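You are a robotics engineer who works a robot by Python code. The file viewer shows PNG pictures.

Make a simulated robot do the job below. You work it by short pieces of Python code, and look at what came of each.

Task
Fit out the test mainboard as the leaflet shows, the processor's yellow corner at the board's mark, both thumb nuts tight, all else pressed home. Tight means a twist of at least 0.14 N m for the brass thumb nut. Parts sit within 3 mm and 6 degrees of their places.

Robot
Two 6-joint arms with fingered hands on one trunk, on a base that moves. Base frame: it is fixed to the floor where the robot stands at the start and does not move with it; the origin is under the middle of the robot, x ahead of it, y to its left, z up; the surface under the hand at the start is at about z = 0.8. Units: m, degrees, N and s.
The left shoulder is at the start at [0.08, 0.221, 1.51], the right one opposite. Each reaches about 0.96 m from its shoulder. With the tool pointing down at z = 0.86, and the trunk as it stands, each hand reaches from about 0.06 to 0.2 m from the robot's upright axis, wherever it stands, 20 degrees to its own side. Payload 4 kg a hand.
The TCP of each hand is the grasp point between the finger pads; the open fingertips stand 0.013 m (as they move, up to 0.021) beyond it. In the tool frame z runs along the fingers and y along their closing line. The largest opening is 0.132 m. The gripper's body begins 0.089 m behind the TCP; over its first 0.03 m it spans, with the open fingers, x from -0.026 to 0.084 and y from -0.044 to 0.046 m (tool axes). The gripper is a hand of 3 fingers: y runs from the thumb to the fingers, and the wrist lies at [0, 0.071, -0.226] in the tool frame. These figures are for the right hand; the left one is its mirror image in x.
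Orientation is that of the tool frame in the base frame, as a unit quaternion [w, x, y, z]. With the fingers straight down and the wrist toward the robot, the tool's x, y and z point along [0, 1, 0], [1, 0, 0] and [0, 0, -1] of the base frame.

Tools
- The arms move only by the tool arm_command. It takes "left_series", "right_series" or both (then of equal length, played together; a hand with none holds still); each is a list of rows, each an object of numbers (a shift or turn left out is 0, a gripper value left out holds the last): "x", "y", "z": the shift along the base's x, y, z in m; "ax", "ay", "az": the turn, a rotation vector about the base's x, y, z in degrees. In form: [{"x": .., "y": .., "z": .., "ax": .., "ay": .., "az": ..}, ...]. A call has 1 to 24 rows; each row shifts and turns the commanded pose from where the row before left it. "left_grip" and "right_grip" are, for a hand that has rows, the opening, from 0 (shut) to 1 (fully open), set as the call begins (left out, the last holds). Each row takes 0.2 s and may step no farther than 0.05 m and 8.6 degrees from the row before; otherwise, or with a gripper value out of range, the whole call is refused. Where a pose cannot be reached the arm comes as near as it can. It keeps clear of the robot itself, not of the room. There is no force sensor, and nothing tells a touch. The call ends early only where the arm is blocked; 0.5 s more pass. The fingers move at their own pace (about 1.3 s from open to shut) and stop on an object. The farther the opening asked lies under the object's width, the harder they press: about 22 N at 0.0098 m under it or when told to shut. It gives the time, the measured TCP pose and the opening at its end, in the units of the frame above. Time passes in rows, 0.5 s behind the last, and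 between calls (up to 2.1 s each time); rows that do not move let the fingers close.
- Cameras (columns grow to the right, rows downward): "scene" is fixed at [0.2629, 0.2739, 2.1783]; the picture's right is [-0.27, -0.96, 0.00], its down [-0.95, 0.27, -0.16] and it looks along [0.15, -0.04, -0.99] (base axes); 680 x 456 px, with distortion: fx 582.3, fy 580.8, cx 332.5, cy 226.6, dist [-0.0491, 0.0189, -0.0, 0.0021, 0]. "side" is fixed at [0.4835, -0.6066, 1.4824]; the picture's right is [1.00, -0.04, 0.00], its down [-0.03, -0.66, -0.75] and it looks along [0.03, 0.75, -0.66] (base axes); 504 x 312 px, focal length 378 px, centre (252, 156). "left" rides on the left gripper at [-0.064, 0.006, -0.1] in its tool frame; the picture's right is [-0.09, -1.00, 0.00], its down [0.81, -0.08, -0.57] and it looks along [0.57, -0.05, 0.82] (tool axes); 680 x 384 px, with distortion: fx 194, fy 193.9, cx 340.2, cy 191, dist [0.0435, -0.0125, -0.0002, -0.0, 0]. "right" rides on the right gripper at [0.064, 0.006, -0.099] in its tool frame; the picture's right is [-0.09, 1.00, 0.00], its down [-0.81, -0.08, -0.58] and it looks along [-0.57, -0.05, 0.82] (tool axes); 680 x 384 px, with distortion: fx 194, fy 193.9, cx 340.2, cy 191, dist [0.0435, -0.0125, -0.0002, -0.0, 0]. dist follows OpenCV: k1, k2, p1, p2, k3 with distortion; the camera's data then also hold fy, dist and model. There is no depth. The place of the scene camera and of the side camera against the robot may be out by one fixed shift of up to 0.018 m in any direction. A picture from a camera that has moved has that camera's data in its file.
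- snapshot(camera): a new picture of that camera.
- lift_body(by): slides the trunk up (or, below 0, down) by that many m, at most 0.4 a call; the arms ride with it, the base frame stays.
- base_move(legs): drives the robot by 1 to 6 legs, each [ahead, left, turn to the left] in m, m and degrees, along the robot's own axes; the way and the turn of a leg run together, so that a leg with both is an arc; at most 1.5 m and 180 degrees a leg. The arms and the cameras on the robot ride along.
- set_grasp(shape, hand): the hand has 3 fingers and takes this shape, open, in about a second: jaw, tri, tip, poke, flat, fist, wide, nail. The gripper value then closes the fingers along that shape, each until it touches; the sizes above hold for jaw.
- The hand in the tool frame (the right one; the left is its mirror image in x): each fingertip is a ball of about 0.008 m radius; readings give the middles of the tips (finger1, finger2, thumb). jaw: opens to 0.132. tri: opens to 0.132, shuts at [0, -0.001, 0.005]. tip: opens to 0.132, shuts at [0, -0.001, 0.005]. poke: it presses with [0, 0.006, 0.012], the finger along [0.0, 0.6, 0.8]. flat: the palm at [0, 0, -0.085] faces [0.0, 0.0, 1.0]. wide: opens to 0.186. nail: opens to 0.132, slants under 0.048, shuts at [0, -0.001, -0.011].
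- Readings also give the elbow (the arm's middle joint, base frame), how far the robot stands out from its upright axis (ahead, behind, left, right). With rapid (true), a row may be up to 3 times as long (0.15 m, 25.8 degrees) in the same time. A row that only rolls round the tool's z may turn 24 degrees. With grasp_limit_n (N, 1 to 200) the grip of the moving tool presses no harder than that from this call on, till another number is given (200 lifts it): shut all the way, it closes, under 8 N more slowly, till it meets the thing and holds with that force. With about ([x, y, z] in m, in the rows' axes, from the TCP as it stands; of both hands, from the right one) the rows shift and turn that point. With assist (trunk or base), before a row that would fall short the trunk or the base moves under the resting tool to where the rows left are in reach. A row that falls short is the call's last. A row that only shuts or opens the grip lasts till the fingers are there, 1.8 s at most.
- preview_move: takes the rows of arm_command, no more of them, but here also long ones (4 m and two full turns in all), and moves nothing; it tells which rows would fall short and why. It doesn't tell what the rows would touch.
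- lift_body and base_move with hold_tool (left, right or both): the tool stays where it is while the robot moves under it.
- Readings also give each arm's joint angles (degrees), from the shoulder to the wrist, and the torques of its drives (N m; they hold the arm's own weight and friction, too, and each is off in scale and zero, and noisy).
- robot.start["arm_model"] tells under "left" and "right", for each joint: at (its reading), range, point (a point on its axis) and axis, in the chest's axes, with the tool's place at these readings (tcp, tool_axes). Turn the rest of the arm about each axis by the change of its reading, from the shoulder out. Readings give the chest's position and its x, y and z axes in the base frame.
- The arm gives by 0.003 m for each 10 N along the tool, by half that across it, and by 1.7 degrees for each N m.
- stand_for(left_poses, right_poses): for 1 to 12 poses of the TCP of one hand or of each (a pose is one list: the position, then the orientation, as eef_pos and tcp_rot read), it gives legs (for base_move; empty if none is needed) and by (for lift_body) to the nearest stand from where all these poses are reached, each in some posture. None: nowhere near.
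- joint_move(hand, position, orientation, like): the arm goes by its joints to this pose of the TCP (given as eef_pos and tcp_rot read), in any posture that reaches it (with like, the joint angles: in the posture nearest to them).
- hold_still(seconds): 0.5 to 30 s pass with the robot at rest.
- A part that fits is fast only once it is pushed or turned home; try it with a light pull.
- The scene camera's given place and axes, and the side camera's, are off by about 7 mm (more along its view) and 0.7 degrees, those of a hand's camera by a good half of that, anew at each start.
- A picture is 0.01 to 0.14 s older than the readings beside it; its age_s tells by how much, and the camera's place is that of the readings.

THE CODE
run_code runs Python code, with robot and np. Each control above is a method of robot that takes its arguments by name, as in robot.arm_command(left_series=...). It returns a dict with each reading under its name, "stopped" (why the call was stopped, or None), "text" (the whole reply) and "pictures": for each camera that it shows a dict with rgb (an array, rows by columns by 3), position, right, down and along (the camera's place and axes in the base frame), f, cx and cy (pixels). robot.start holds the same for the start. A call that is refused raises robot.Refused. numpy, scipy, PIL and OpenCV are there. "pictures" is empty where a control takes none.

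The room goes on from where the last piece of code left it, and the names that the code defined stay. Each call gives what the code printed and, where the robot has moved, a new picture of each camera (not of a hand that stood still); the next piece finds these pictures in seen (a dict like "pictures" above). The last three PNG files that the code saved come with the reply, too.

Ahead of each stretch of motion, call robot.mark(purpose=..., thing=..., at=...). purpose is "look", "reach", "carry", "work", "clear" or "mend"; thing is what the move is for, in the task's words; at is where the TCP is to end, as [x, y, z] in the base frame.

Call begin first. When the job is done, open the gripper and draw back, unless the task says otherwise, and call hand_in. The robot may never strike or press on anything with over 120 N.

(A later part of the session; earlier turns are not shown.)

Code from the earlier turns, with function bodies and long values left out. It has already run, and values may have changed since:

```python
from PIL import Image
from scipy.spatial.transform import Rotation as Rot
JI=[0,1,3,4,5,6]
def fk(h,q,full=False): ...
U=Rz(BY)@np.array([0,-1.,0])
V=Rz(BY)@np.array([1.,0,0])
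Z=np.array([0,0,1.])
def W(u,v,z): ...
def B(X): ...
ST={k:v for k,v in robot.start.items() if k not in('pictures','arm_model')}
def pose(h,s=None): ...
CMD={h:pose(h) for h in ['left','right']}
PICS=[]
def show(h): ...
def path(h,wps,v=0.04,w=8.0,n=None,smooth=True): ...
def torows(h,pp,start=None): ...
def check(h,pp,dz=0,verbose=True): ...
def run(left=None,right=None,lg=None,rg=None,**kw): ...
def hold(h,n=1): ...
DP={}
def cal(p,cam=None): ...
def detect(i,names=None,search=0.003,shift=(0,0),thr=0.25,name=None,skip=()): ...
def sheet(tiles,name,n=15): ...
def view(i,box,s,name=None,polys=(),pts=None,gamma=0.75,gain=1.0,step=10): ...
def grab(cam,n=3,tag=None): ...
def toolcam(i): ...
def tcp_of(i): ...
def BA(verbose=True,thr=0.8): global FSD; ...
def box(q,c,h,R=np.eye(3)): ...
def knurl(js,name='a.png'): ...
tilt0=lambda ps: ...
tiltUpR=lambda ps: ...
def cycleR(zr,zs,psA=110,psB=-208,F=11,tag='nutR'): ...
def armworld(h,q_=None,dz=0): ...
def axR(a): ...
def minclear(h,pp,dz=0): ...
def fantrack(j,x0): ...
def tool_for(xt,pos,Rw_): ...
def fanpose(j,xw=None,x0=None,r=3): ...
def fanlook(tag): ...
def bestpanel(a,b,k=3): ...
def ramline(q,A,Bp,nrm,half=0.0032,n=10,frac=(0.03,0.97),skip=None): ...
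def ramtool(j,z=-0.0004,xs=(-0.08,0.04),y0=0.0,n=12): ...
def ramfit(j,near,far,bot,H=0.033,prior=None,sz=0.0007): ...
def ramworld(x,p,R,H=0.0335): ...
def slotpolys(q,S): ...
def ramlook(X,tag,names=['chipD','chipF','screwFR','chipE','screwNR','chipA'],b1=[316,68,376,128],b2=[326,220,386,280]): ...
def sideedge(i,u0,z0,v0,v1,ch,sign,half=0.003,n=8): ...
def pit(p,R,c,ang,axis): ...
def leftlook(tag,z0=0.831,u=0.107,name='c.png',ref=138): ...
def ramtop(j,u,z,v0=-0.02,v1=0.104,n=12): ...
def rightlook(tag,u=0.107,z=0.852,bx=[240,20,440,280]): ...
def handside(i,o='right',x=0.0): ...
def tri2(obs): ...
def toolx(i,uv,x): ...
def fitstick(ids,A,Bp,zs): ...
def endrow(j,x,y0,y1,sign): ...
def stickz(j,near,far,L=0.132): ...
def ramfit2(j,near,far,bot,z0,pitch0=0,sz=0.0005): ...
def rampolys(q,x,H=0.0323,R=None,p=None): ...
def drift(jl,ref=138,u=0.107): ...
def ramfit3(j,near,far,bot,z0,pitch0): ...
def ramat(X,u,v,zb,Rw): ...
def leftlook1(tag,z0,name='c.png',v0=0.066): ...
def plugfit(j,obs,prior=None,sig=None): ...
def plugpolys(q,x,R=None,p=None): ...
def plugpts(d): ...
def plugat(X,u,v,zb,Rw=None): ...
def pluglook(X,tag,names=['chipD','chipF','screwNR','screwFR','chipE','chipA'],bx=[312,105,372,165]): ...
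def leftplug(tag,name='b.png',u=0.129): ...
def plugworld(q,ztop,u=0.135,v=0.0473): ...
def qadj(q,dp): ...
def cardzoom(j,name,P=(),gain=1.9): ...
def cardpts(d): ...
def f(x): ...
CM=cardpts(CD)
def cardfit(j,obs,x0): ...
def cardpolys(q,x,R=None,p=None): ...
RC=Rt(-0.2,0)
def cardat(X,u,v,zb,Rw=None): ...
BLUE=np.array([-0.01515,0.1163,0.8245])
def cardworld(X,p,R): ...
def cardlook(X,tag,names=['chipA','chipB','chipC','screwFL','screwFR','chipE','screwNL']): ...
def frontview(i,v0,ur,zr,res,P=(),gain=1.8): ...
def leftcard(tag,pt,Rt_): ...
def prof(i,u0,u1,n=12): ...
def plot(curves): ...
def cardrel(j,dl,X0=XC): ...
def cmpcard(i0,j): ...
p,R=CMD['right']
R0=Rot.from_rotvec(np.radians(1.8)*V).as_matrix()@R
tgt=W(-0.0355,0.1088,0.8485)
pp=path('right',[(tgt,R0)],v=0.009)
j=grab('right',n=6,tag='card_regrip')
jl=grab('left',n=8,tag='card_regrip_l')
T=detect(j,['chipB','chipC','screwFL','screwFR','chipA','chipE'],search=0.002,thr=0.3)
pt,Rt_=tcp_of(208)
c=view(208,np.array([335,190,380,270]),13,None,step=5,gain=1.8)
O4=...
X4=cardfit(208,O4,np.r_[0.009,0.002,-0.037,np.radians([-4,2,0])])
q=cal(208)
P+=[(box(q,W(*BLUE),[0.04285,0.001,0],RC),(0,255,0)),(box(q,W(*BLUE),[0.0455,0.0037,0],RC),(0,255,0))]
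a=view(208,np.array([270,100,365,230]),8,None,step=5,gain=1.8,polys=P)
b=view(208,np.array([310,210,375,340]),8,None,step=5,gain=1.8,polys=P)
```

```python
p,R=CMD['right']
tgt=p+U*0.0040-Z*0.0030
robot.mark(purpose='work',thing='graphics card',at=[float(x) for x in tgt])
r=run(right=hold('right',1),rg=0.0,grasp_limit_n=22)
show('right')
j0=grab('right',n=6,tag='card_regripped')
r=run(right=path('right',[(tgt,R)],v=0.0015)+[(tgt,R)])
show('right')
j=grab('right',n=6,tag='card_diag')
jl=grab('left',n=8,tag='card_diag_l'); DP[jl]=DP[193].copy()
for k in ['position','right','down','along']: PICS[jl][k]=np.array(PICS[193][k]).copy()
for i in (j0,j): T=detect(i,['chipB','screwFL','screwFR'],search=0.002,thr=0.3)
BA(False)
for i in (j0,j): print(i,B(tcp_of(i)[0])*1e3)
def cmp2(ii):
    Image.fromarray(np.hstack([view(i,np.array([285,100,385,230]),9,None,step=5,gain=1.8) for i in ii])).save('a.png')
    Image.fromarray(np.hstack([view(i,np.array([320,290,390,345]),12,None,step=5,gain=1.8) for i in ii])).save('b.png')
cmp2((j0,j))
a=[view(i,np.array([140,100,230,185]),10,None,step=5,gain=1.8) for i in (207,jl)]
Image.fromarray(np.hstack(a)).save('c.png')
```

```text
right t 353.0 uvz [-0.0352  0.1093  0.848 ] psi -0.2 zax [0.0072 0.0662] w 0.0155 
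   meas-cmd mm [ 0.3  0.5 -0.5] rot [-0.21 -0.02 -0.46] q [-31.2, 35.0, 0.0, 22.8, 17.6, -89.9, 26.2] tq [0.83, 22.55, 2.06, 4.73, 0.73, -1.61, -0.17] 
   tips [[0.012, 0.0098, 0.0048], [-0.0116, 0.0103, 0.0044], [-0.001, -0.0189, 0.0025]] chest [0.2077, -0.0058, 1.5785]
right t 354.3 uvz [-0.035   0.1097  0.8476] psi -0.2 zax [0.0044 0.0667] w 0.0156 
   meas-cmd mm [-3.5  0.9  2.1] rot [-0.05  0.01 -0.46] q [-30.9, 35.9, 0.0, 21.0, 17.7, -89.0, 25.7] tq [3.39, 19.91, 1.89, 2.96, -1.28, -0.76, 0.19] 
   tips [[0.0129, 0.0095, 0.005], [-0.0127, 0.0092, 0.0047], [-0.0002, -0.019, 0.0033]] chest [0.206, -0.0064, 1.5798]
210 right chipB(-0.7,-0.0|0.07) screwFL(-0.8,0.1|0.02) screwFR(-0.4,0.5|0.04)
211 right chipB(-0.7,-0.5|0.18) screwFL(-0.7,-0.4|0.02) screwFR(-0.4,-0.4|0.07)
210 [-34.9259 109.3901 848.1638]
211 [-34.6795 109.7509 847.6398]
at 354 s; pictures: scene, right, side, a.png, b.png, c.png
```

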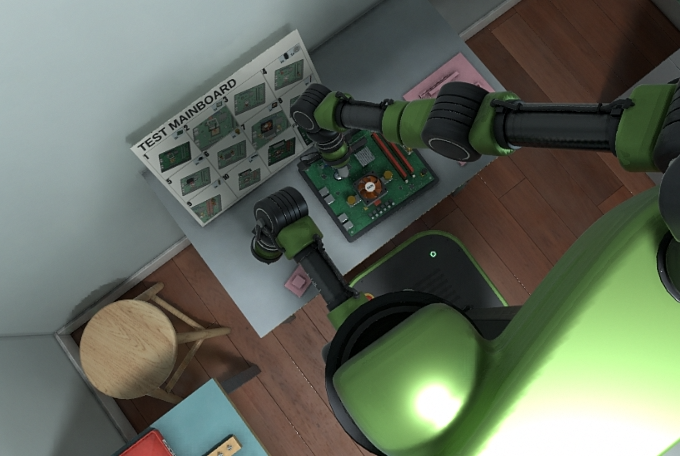

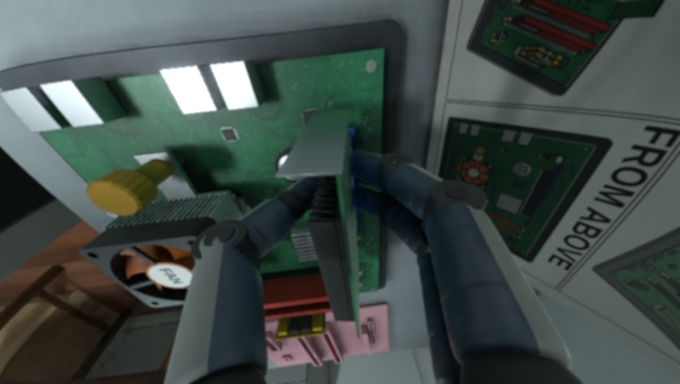

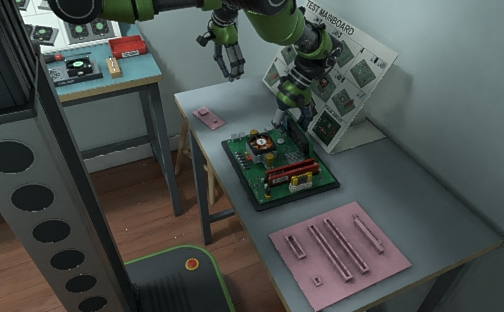

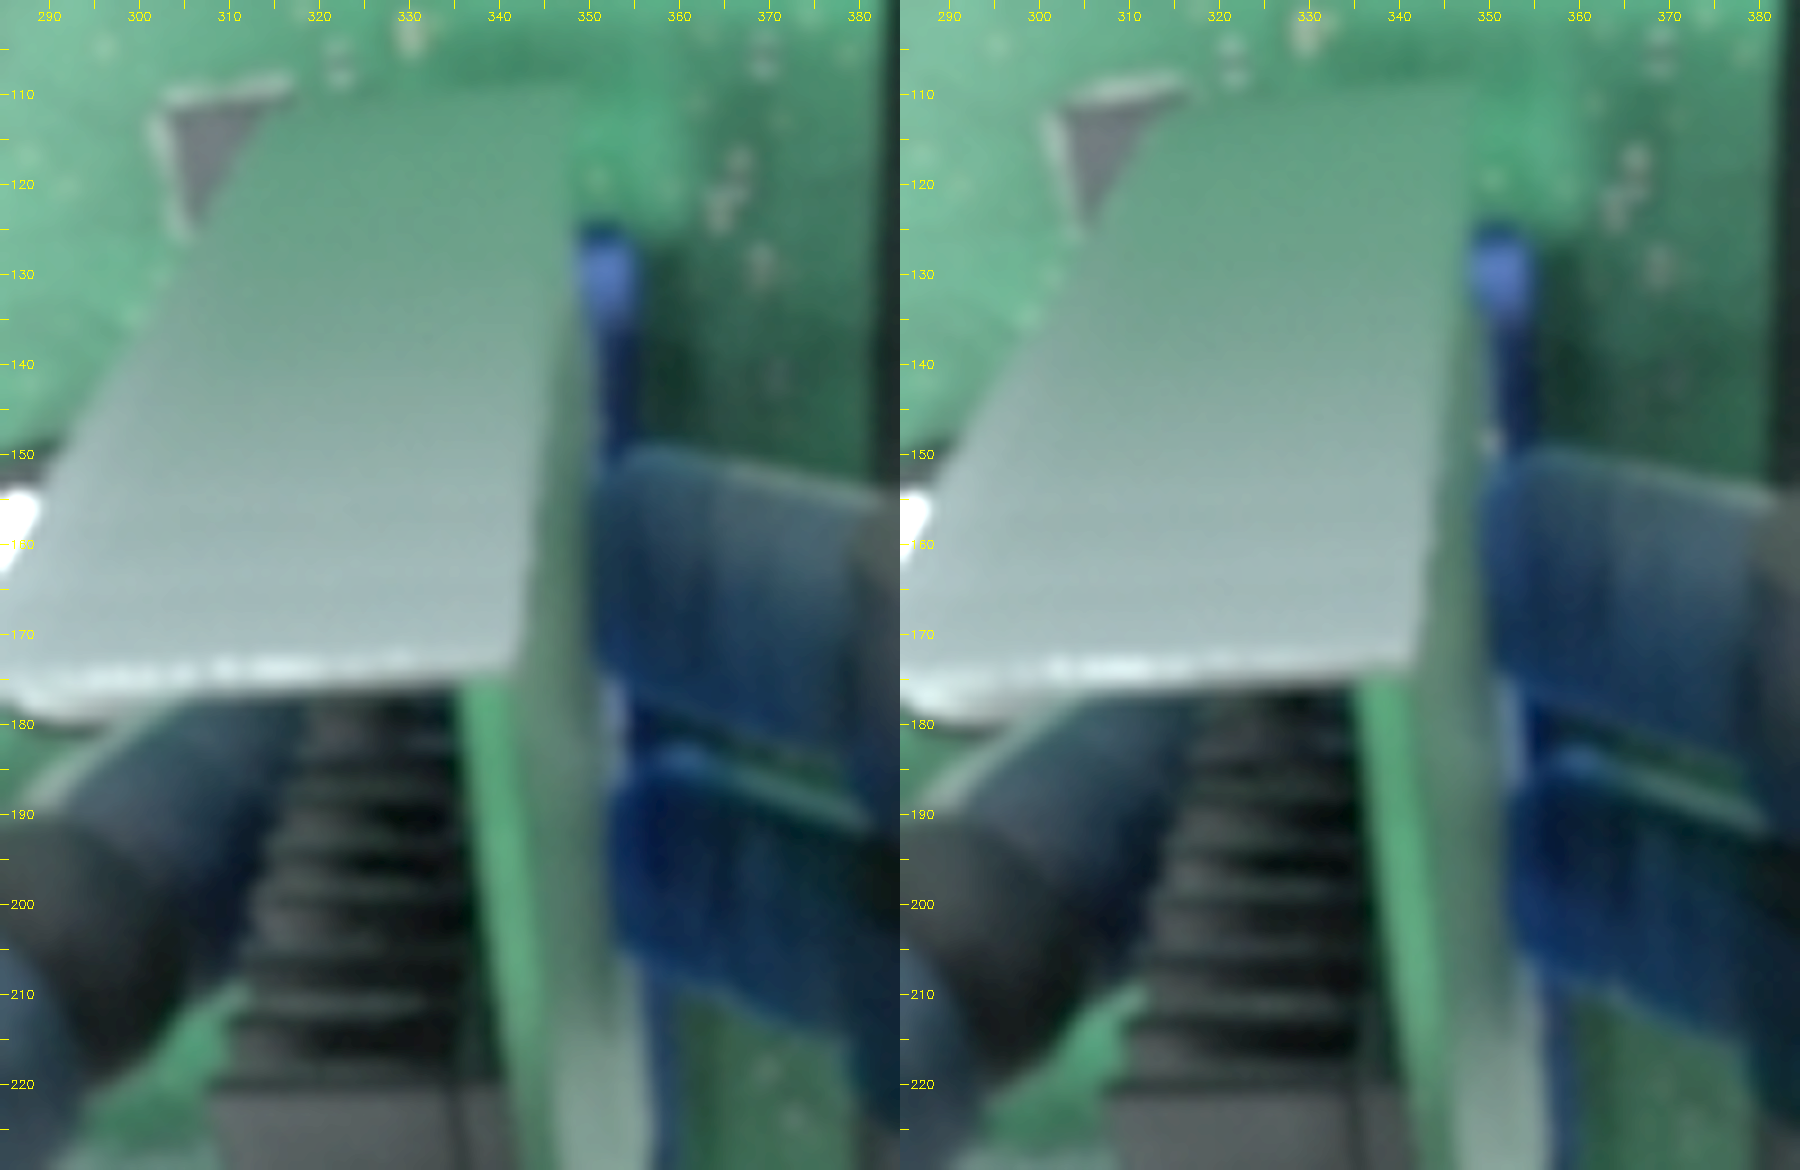

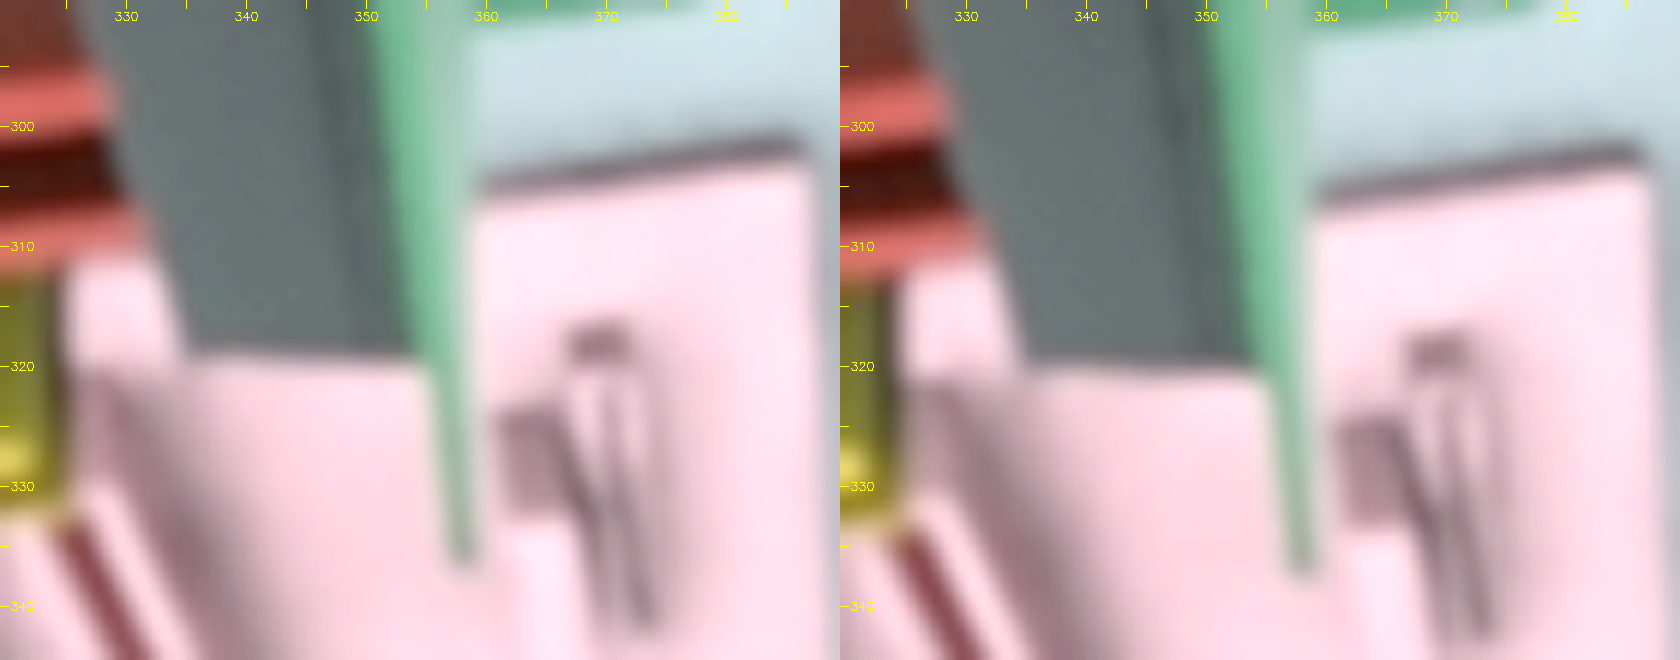

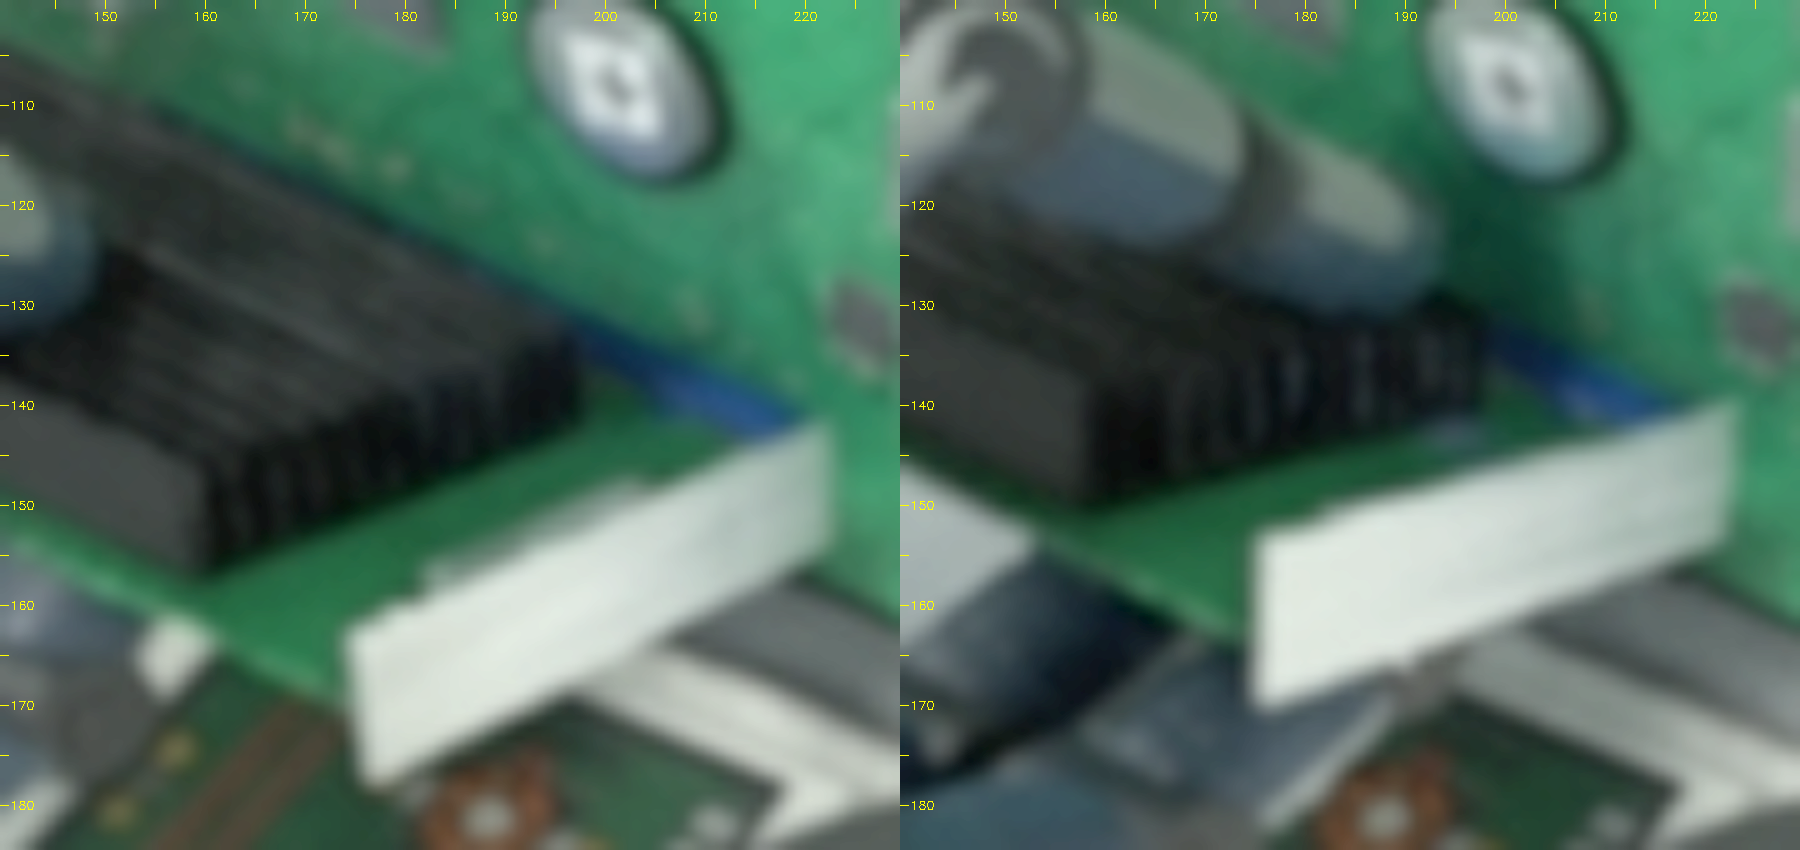

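```python
O5={'btn':(277,175.8),'btf':(341.8,173.2),'bbn':(314.2,111.5),'bbf':(347.8,109),'ftnl':(308.3,221.3),'ftbl':(341.2,220.5),'ftnr':(334.8,319.8),'ftbr':(354.8,320.6),'ptr':(358,337.2)}
X5=cardfit(211,O5,X4); pt,Rt_=tcp_of(211); cardworld(X5,pt,Rt_)
p,R=CMD['right']
c=W(-0.017,0.1160,0.8215)
wp=[]
for k in range(1,6):
    Q=Rot.from_rotvec(np.radians(-7.3*k/5)*U).as_matrix()
    pa=pt+(c+Q@(pt-c)-pt)
    wp.append((p+(pa-pt)+U*0.0012*k/5-Z*0.0008*k/5,Q@R))
print(B(wp[-1][0])*1e3); check('right',wp)
robot.mark(purpose='work',thing='graphics card',at=[float(x) for x in wp[-1][0]])
r=run(right=wp+[wp[-1]])
show('right')
def cardshot(tag):
    j=grab('right',n=6,tag=tag)
    jl=grab('left',n=8,tag=tag+'_l'); DP[jl]=DP[193].copy()
    for k in ['position','right','down','along']: PICS[jl][k]=np.array(PICS[193][k]).copy()
    T=detect(j,['chipB','screwFL','screwFR'],search=0.002,thr=0.3); BA(False)
    pt,Rt_=tcp_of(j); print(j,jl,'tcp',B(pt)*1e3,'cmd',B(CMD['right'][0])*1e3)
    return j,jl,pt,Rt_
j,jl,pt,Rt_=cardshot('card_up'); cardworld(X5,pt,Rt_)
def cmp2(ii):
    Image.fromarray(np.hstack([view(i,np.array([270,100,375,230]),9,None,step=5,gain=1.8) for i in ii])).save('a.png')
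    Image.fromarray(np.hstack([view(i,np.array([320,290,390,345]),12,None,step=5,gain=1.8) for i in ii])).save('b.png')
cmp2((211,j))
a=[view(i,np.array([140,100,230,185]),10,None,step=5,gain=1.8) for i in (207,jl)]
Image.fromarray(np.hstack(a)).save('c.png')
```

```text
card in tool mm [  9.34  -0.68 -38.42] deg [-3.67  1.83  0.27] res [-0.7  0.6  0.2 -0.1 -0.4  0.7  0.5  0.2 -0.8 -0.5  1.6 -0.7 -0.4 -0.3  0.4 -0.5 -0.4  0.6]
conn left [-58.91 115.78 822.64] right [ 25.56 115.36 820.24] lean deg -7.44
[-30.3    112.1721 845.2822]
right n 5 BAD min [ -30.   34.   14.   18. -100.   20.] max [-29.  49.  32.  19. -82.  26.] end [ -29.   36.   24.   19. -100.   25.] e 0.2556
right t 356.3 uvz [-0.0322  0.1097  0.8496] psi -0.4 zax [-0.005   0.0453] w 0.0156 
   meas-cmd mm [-1.9 -2.5  4.3] rot [ 2.45 -5.55 -0.66] q [-30.3, 39.1, 0.0, 14.4, 18.3, -86.8, 23.8] tq [2.97, 17.2, 2.46, 0.83, -2.01, -3.37, 0.71] 
   tips [[0.0129, 0.0095, 0.005], [-0.0125, 0.0101, 0.0049], [-0.0005, -0.0182, 0.0022]] chest [0.2076, -0.0036, 1.5804]
213 right chipB(0.5,-0.7|0.19) screwFL(0.4,-0.4|0.02) screwFR(0.9,-0.9|0.03)
213 214 tcp [-32.9153 109.7895 849.5487] cmd [-30.3    112.1721 845.2822]
conn left [-57.37 115.3  824.65] right [ 27.07 114.76 821.48] lean deg -6.22
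at 356 s; pictures: scene, side, a.png, b.png, c.png
```

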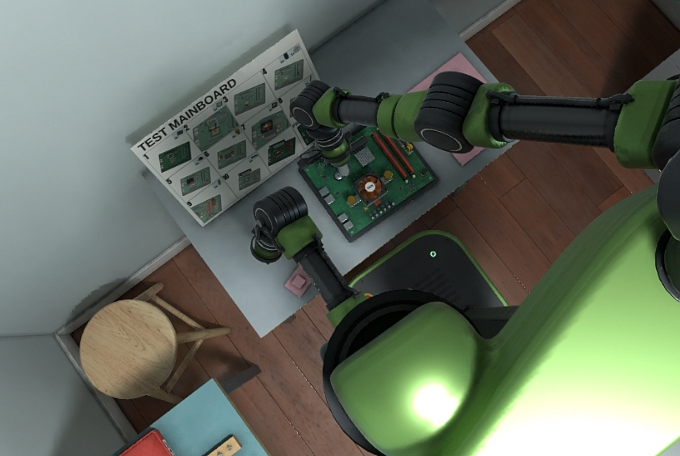

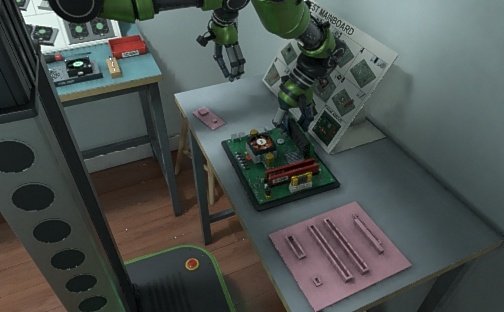

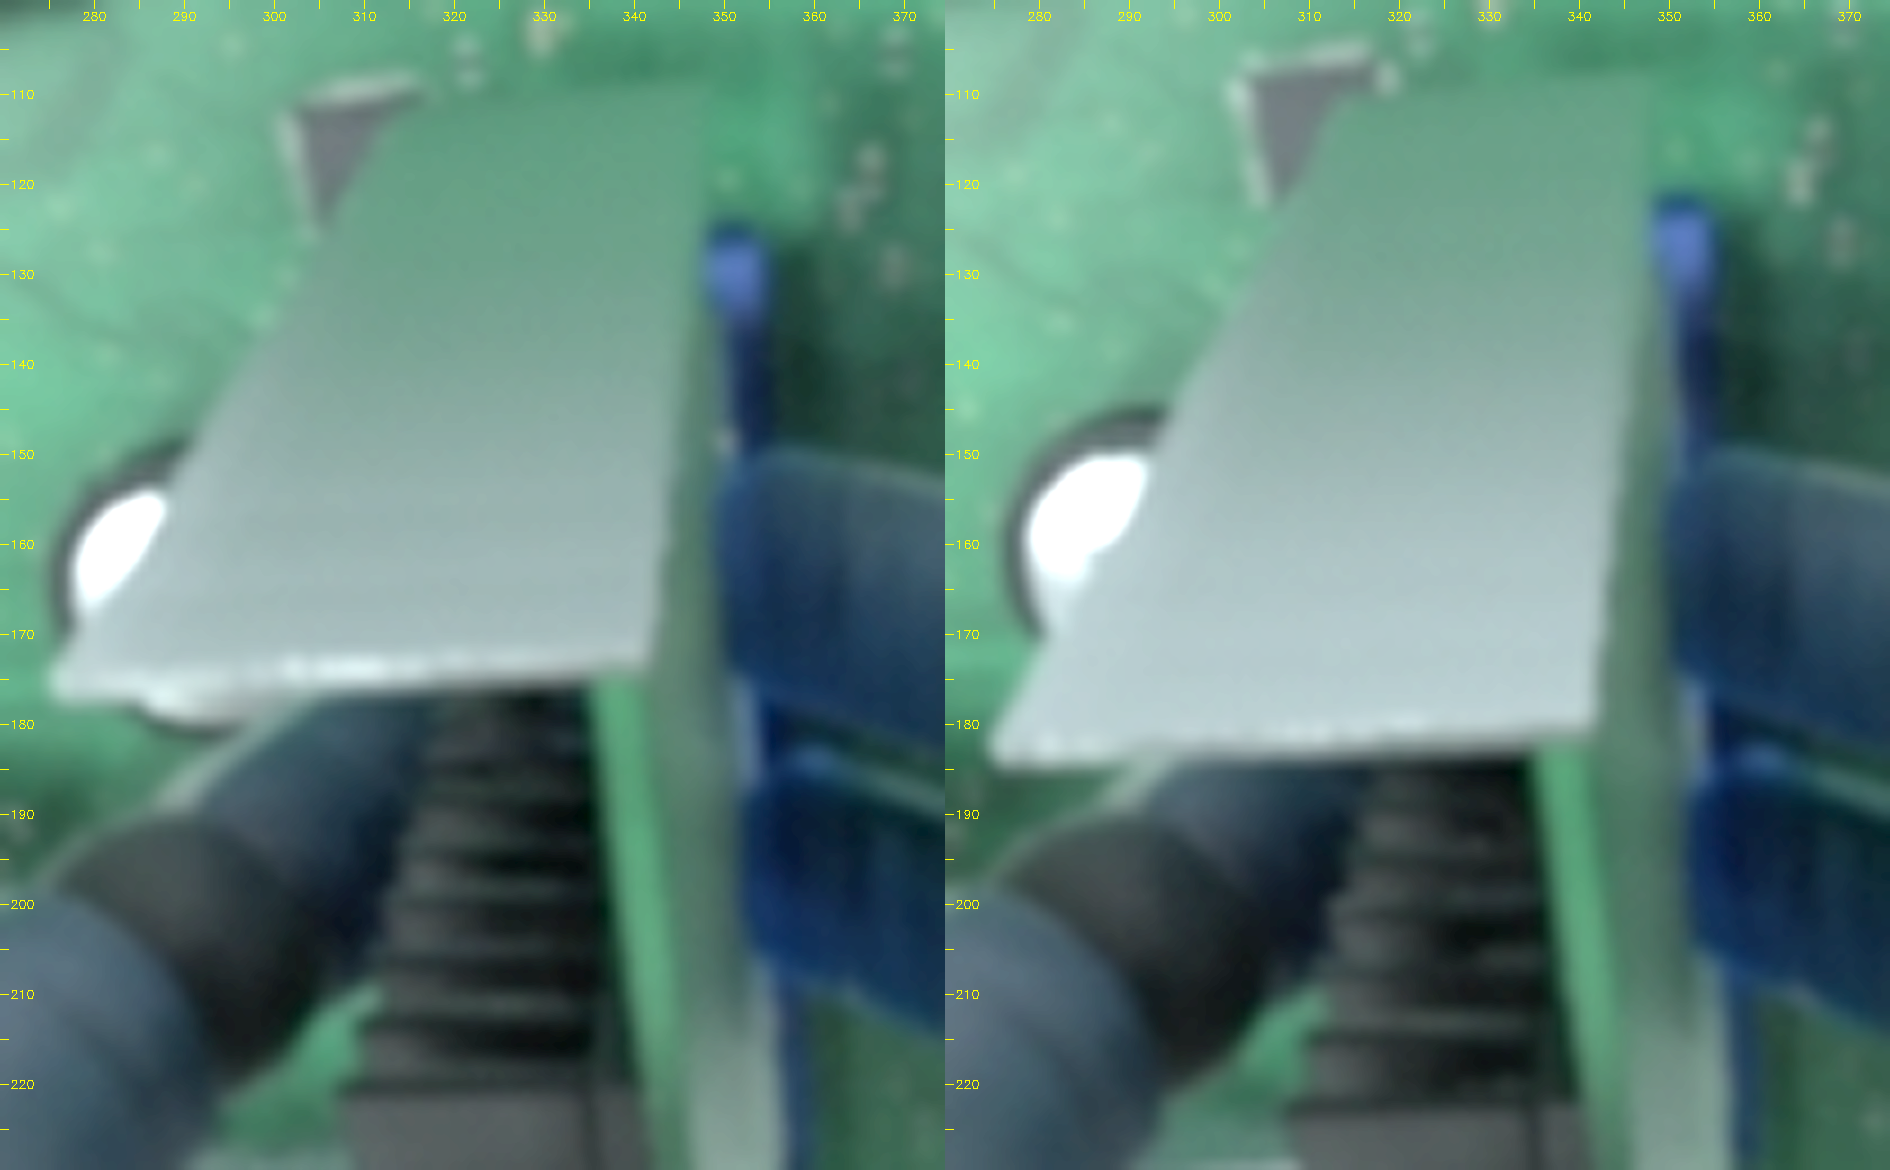

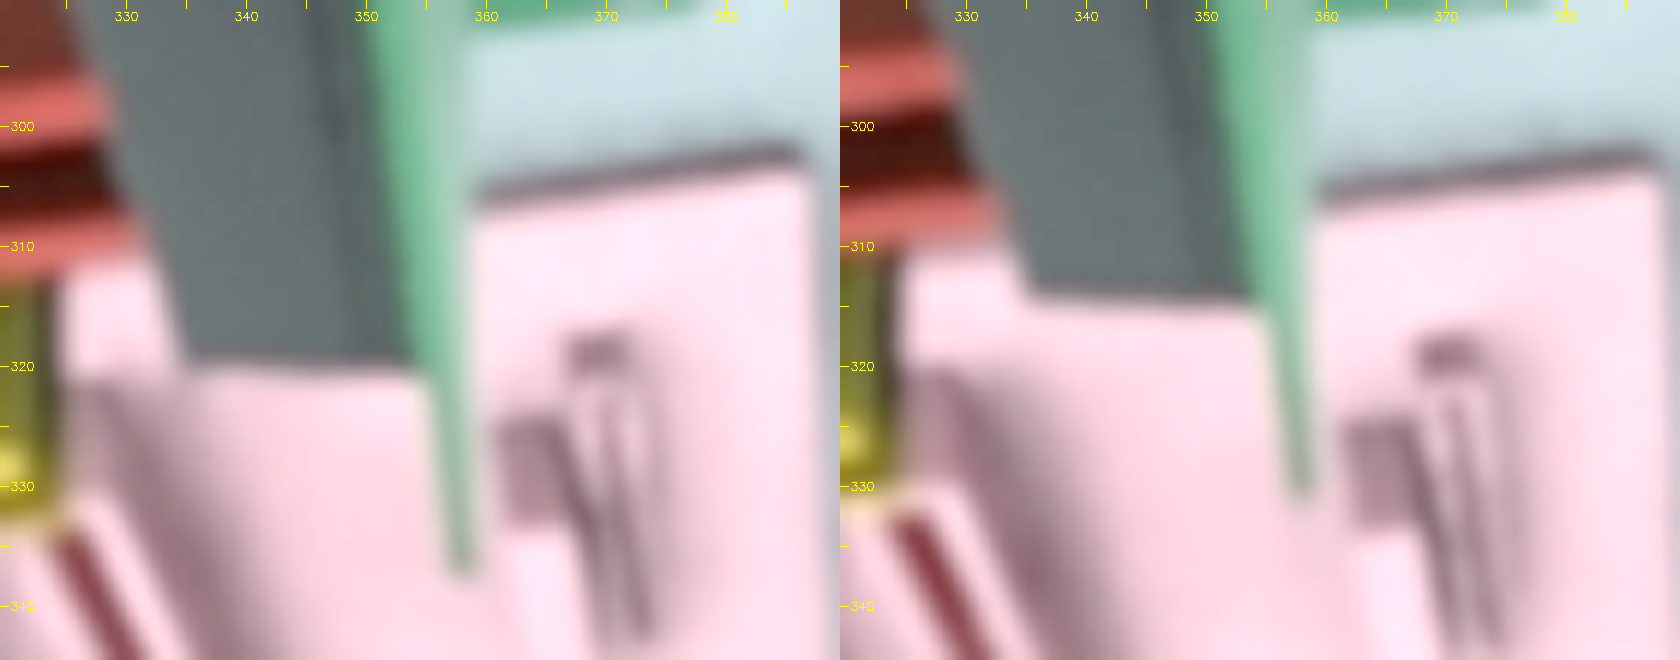

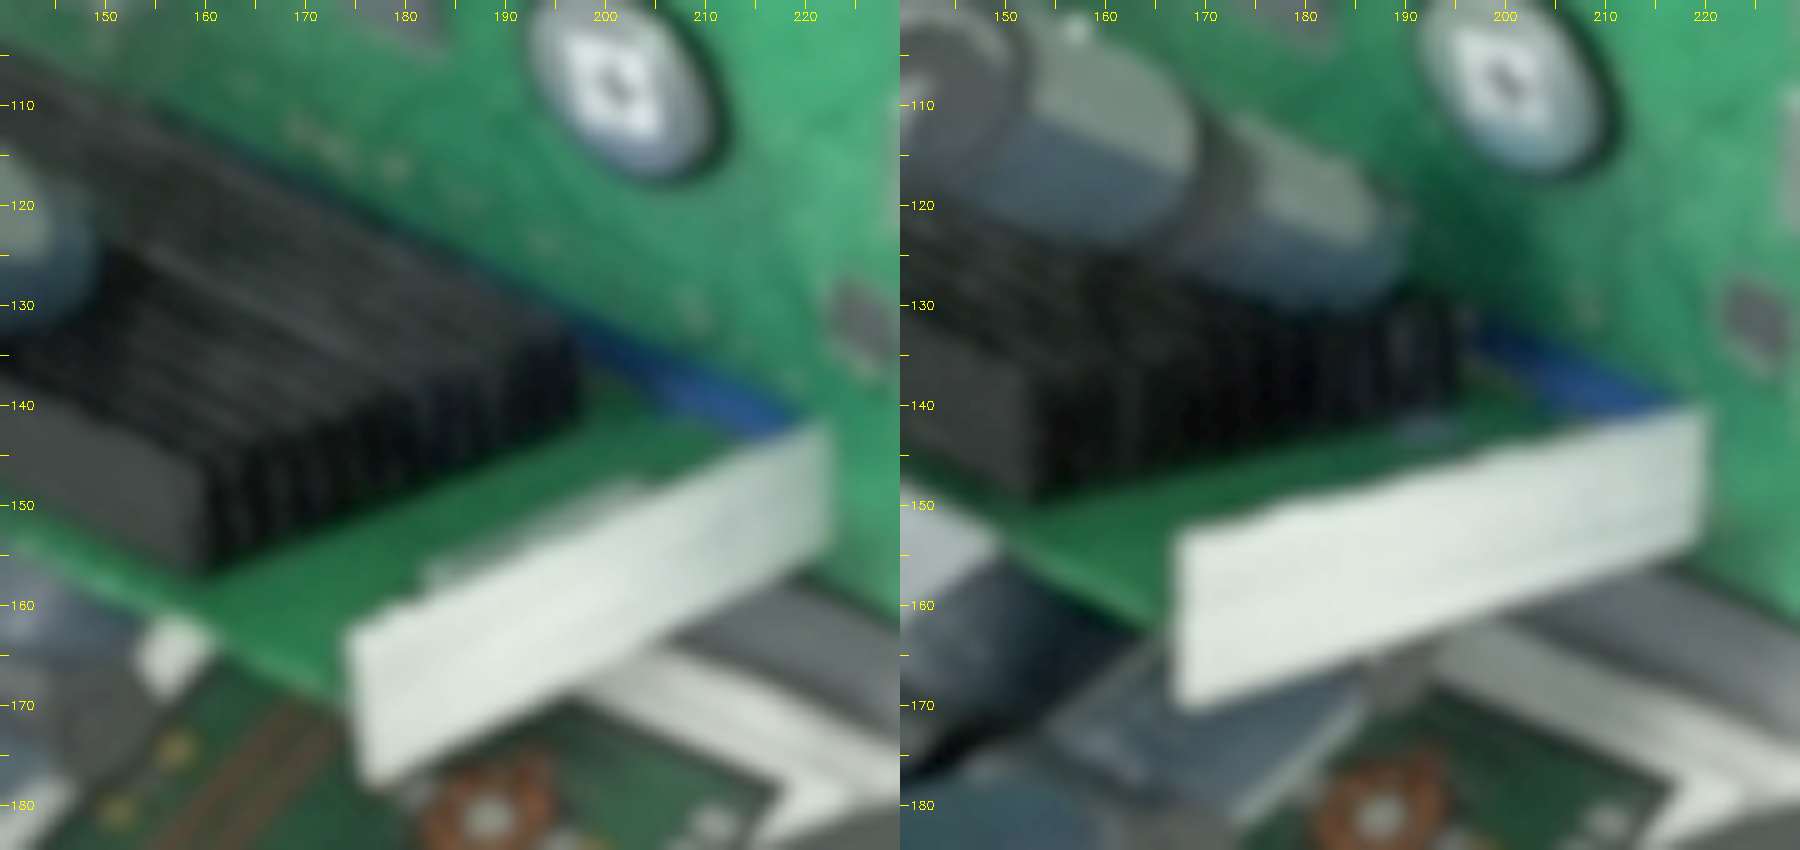

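```python
print(r['text'][:2500])
O6={'btn':(275.7,183),'btf':(341.2,180.7),'bbn':(314.6,110.5),'bbf':(347.8,108),'ftnl':(308,223),'ftbl':(341,222.3),'ftnr':(335,314.2),'ftbr':(354.8,315.2),'ptr':(358,330.8)}
X6=cardfit(213,O6,X5); pt,Rt_=tcp_of(213); cardworld(X6,pt,Rt_)
Rm=Rt_@Rot.from_rotvec(X6[3:]).as_matrix(); c=pt+Rt_@X6[:3]
print('pcb right bottom',B(c+Rm@np.array([-0.1162,0,0.0502]))*1e3,'fins right bottom',B(c+Rm@np.array([-0.0987,-0.0147,0.0482]))*1e3, 'pcb bottom at latch',B(c+Rm@np.array([-0.079,0,0.0502]))*1e3)
q=cal(214)
P=cardpolys(q,X6,Rt_,pt)+[(box(q,W(*BLUE),[0.04285,0.001,0],RC),(0,255,0)),(box(q,W(*BLUE),[0.0455,0.0037,0],RC),(0,255,0))]
view(214,np.array([110,90,240,190]),11,'b.png',step=5,gain=1.8,polys=P)
```

```text
time: 356.3
left_eef_pos: [0.4646, 0.3417, 0.9379]
left_tcp_rot: [0.1, 0.942, 0.319, 0.038]
left_width: 0.0198
left_shape: jaw
left_fingertips: [[-0.012, 0.0188, 0.0054], [0.0119, 0.0181, 0.0043], [-0.0001, -0.0185, 0.0036]]
left_joint angles: [-0.4, -14.6, 0.0, 105.4, -26.9, -98.7, -73.8]
left_joint torques: [2.33, 5.24, -0.49, 7.65, -0.48, -0.19, 0.19]
left_elbow: [0.153, 0.2113, 1.2086]
right_eef_pos: [0.6328, 0.1886, 0.8496]
right_tcp_rot: [0.011, 0.58, 0.815, 0.02]
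right_width: 0.0156
right_shape: jaw
right_fingertips: [[0.0129, 0.0095, 0.005], [-0.0125, 0.0101, 0.0049], [-0.0005, -0.0182, 0.0022]]
right_joint angles: [-30.3, 39.1, 0.0, 14.4, 18.3, -86.8, 23.8]
right_joint torques: [2.97, 17.2, 2.46, 0.83, -2.01, -3.37, 0.71]
right_elbow: [0.527, 0.0138, 1.3128]
right joints allow a turn about the tool's z of: [140.0, 0.0]
trunk travel left (down, up): [-0.832, 0.008]
robot x, y, heading: [0.2111, -0.0082, 19.6]
stands out: [0.594, 0.29, 0.318, 0.316]
chest position: [0.2076, -0.0036, 1.5804]
chest axes: [[0.9429, 0.333, -0.0025], [-0.333, 0.9429, -0.002], [0.0017, 0.0028, 1.0]]
card in tool mm [  8.17  -0.92 -38.49] deg [-4.28  4.04  0.15] res [-0.2  0.2 -0.3 -0.1 -0.9  0.5  0.8  0.1 -0.5 -0.3  1.5 -0.2 -0.1 -0.2  0.3 -0.4 -0.6  0.4]
conn left [-58.66 115.66 825.42] right [ 25.6  115.58 819.01] lean deg -6.83
pcb right bottom [ 71.1989 113.0659 829.493 ] fins right bottom [ 53.7534  98.2483 831.0536] pcb bottom at latch [ 34.1059 113.0999 832.3122]
at 356 s; pictures: b.png
```

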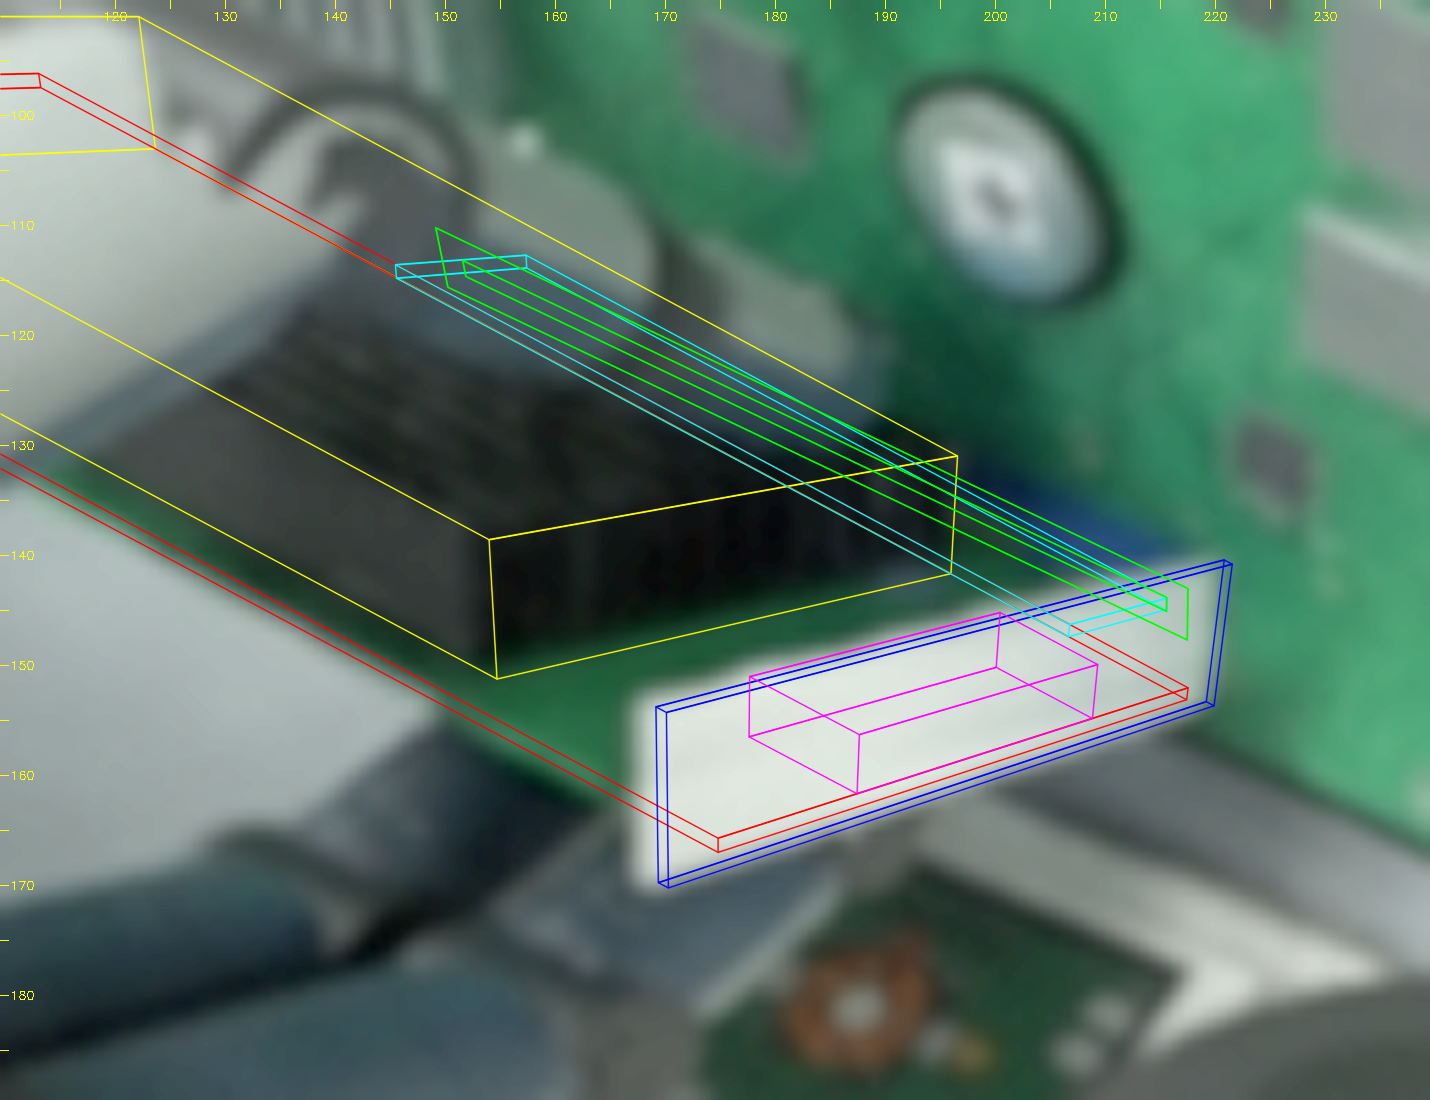

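```python
print({k:v for k,v in r.items() if k not in ('text','pictures') and not k.startswith('left') and not k.startswith('right_')})
for rows in ([{'x':0}], [{'z':-0.002}],[{'z':-0.005}],[{'z':0.004}]):
    pv=robot.preview_move(right_series=rows); print(rows, pv['text'][:900]); print('--')
# force estimate from the torques
def jac(h):
    q=np.array(ST[h+'_joint angles'])[JI]; A=np.array(ST['chest axes']); J=[]
    p0,R0=fk(h,q)
    for i in range(len(q)):
        d=q.copy(); d[i]+=0.01; p1,R1=fk(h,d)
        J.append(np.r_[A.T@(p1-p0),A.T@Rot.from_matrix(R1@R0.T).as_rotvec()]/np.radians(0.01))
    return np.array(J)
J=jac('right'); Mb=np.array([U,V,Z]); print(np.round(J[:,:3]@Mb.T,3))
dt=(np.array(ST['right_joint torques'])-np.array([1.3,24.3,2,5.0,0.3,-0.5,-0.3]))[JI]; print(dt)
print('F on card uvz',Mb@np.linalg.lstsq(J[:,:3],dt,rcond=None)[0])
```

```text
{'stopped': None, 'time': 356.3, "right joints allow a turn about the tool's z of": [140.0, 0.0], 'trunk travel left (down, up)': [-0.832, 0.008], 'robot x, y, heading': [0.2111, -0.0082, 19.6], 'stands out': [0.594, 0.29, 0.318, 0.316], 'chest position': [0.2076, -0.0036, 1.5804], 'chest axes': [[0.9429, 0.333, -0.0025], [-0.333, 0.9429, -0.002], [0.0017, 0.0028, 1.0]]}
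[{'x': 0}] every row is in reach
right fingertips at the last pose, as now bent (base frame): [[0.636, 0.198, 0.845], [0.645, 0.176, 0.845], [0.613, 0.178, 0.847]]
--
[{'z': -0.002}] every row is in reach
right fingertips at the last pose, as now bent (base frame): [[0.636, 0.198, 0.843], [0.645, 0.176, 0.843], [0.613, 0.178, 0.845]]
--
[{'z': -0.005}] right hand would fall short: row 1 (row 1: the arm is stretched; short by 0.004 m and 0.0 degrees; the last pose is in reach with the trunk moved by -0.05 m; with assist the robot looks for a place from which the rows are in reach)
right fingertips at the last pose, as now bent (base frame): [[0.636, 0.198, 0.84], [0.645, 0.176, 0.84], [0.613, 0.178, 0.842]]
--
[{'z': 0.004}] every row is in reach
right fingertips at the last pose, as now bent (base frame): [[0.636, 0.198, 0.849], [0.645, 0.176, 0.849], [0.613, 0.178, 0.851]]
--
[[ 0.388  0.263  0.001]
 [-0.368  0.63   0.468]
 [-0.233  0.399  0.202]
 [-0.195 -0.091  0.026]
 [-0.088  0.21  -0.054]
 [ 0.091 -0.    -0.001]]
[ 1.67 -7.1  -4.17 -2.31 -2.87  1.01]
F on card uvz [10.4333 -7.2662  3.2302]
at 356 s; pictures: scene, side
```

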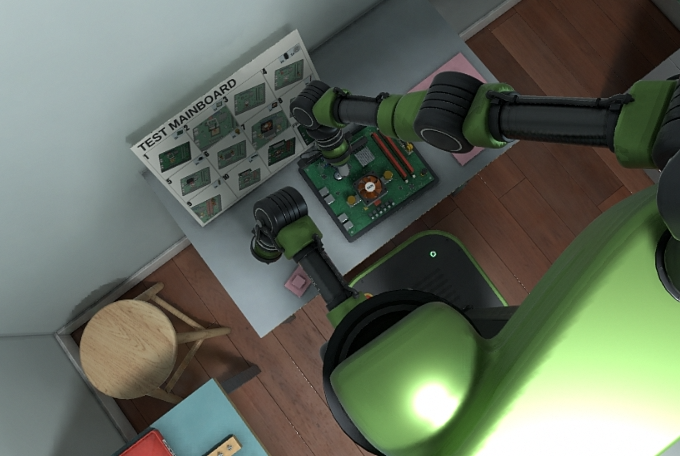

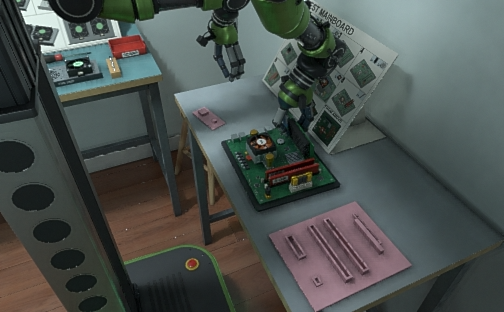

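```python
import re, json
def pvtips(h,row):
    t=robot.preview_move(**{h+'_series':[row]})['text']
    return np.array(json.loads(re.search(r'\(base frame\): (\[\[.*?\]\])',t).group(1)))
def cmdpos(h):
    D=[np.ones(3)*k*0.0002 for k in range(5)]
    def av(rot): return np.mean([pvtips(h,dict(x=float(d[0]),y=float(d[1]),z=float(d[2]),**rot))-d for d in D],0)
    T0=av({}); loc=np.array(ST[h+'_fingertips']); R=pose(h)[1]
    return T0.mean(0)-R@loc.mean(0),T0
pc,T0=cmdpos('right'); print(B(pc)*1e3, 'meas',B(pose('right')[0])*1e3)
loc=np.array(ST['right_fingertips']); Rr,_=Rot.align_vectors(T0-T0.mean(0),loc-loc.mean(0))
print('rot cmd-meas deg (u,v,z)',Mb@np.degrees((Rr*Rot.from_matrix(pose('right')[1]).inv()).as_rotvec()))
print(ST['time'])
```

```text
[-28.4202 105.876  849.2748] meas [-32.2465 109.6537 849.6   ]
rot cmd-meas deg (u,v,z) [-1.0064 -0.152  -0.1315]
356.3
at 356 s; pictures: scene, side
```

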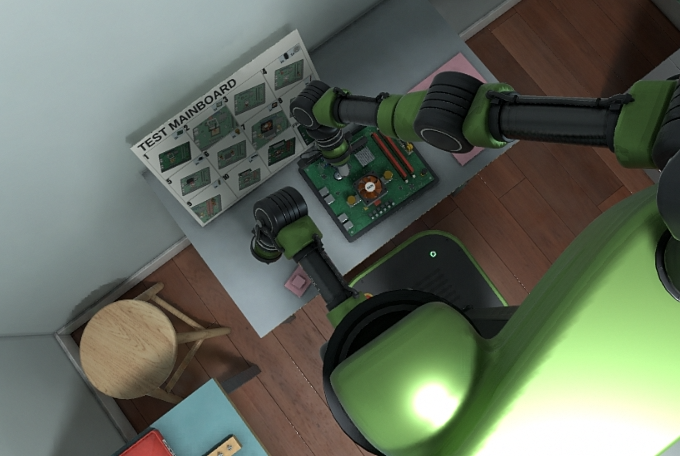

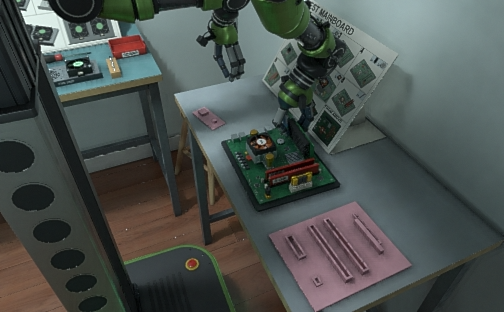

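```python
pm,Rm_=pose('right')
CMD['right']=(pc,Rot.from_rotvec(np.radians(-1.0)*U).as_matrix()@Rm_)
Rw=Rot.from_rotvec(np.radians(1.0)*U).as_matrix()@Rm_
p1=W(-0.0335,0.1100,0.8500); p2=W(-0.0370,0.1120,0.8500)
pp1=path('right',[(p1,Rm_)],n=2,smooth=False)+[(p1,Rm_)]
pp2=[((p1+p2)/2,Rw),(p2,Rw)]
if check('right',pp1+pp2):
    robot.mark(purpose='mend',thing='graphics card',at=[float(x) for x in p2])
    r=run(right=pp1); show('right')
    r=run(right=pp2,rg=0.17); show('right')
    j,jl,pt,Rt_=cardshot('card_loose')
    cmp2((213,j))
    a=[view(i,np.array([140,100,230,185]),10,None,step=5,gain=1.8) for i in (207,jl)]
    Image.fromarray(np.hstack(a)).save('c.png')
```

```text
right n 5 BAD min [-31.  37.  13.  18. -88.  23.] max [-30.  42.  18.  18. -84.  25.] end [-31.  40.  13.  18. -85.  24.] e 0.0304
at 356 s; pictures: none, as the robot has not moved
```

```python
p1=W(-0.0335,0.1097,0.8502); p2=W(-0.0370,0.1120,0.8510)
Rw=Rot.from_rotvec(np.radians(1.3)*U).as_matrix()@Rm_
pp1=path('right',[(p1,Rm_)],n=2,smooth=False)+[(p1,Rm_)]
pp2=[((p1+p2)/2,Rw),(p2,Rw)]
t=robot.preview_move(right_series=torows('right',pp1+pp2))['text']; print(t[:400])
if t.startswith('every row is in reach'):
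    robot.mark(purpose='mend',thing='graphics card',at=[float(x) for x in p2])
    r=run(right=pp1); show('right')
    r=run(right=pp2,rg=0.17); show('right')
    j,jl,pt,Rt_=cardshot('card_loose')
    cmp2((213,j))
    a=[view(i,np.array([140,100,230,185]),10,None,step=5,gain=1.8) for i in (207,jl)]
    Image.fromarray(np.hstack(a)).save('c.png')
```

```text
every row is in reach
right fingertips at the last pose, as now bent (base frame): [[0.639, 0.208, 0.847], [0.648, 0.186, 0.847], [0.616, 0.188, 0.848]]
right t 357.4 uvz [-0.0328  0.1114  0.8502] psi 0.1 zax [0.0014 0.05  ] w 0.0156 
   meas-cmd mm [0.7 1.7 0. ] rot [-0.28 -0.38  0.5 ] q [-30.7, 38.2, 0.0, 16.6, 17.8, -87.9, 24.5] tq [1.16, 25.57, 1.93, 4.19, 0.38, -1.3, -0.25] 
   tips [[0.0129, 0.0095, 0.005], [-0.0128, 0.0095, 0.0049], [-0.0005, -0.0182, 0.0022]] chest [0.2075, -0.0067, 1.5782]
right t 358.5 uvz [-0.0369  0.1125  0.8515] psi 0.1 zax [0.0024 0.0727] w 0.0217 
   meas-cmd mm [0.1 0.5 0.5] rot [-0.34 -0.41  0.49] q [-31.2, 35.7, 0.0, 22.0, 17.5, -89.3, 25.9] tq [1.6, 25.13, 2.48, 5.24, 0.38, -0.71, -0.23] 
   tips [[0.0123, 0.0123, 0.0047], [-0.0121, 0.013, 0.0047], [-0.0005, -0.0224, 0.0019]] chest [0.207, -0.0069, 1.5782]
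215 right chipB(0.6,-0.2|0.05) screwFL(0.2,0.5|0.02) screwFR(2.1,0.3|0.05)
215 216 tcp [-37.2949 112.5106 850.6378] cmd [-37. 112. 851.]
at 359 s; pictures: scene, right, side, a.png, b.png, c.png
```

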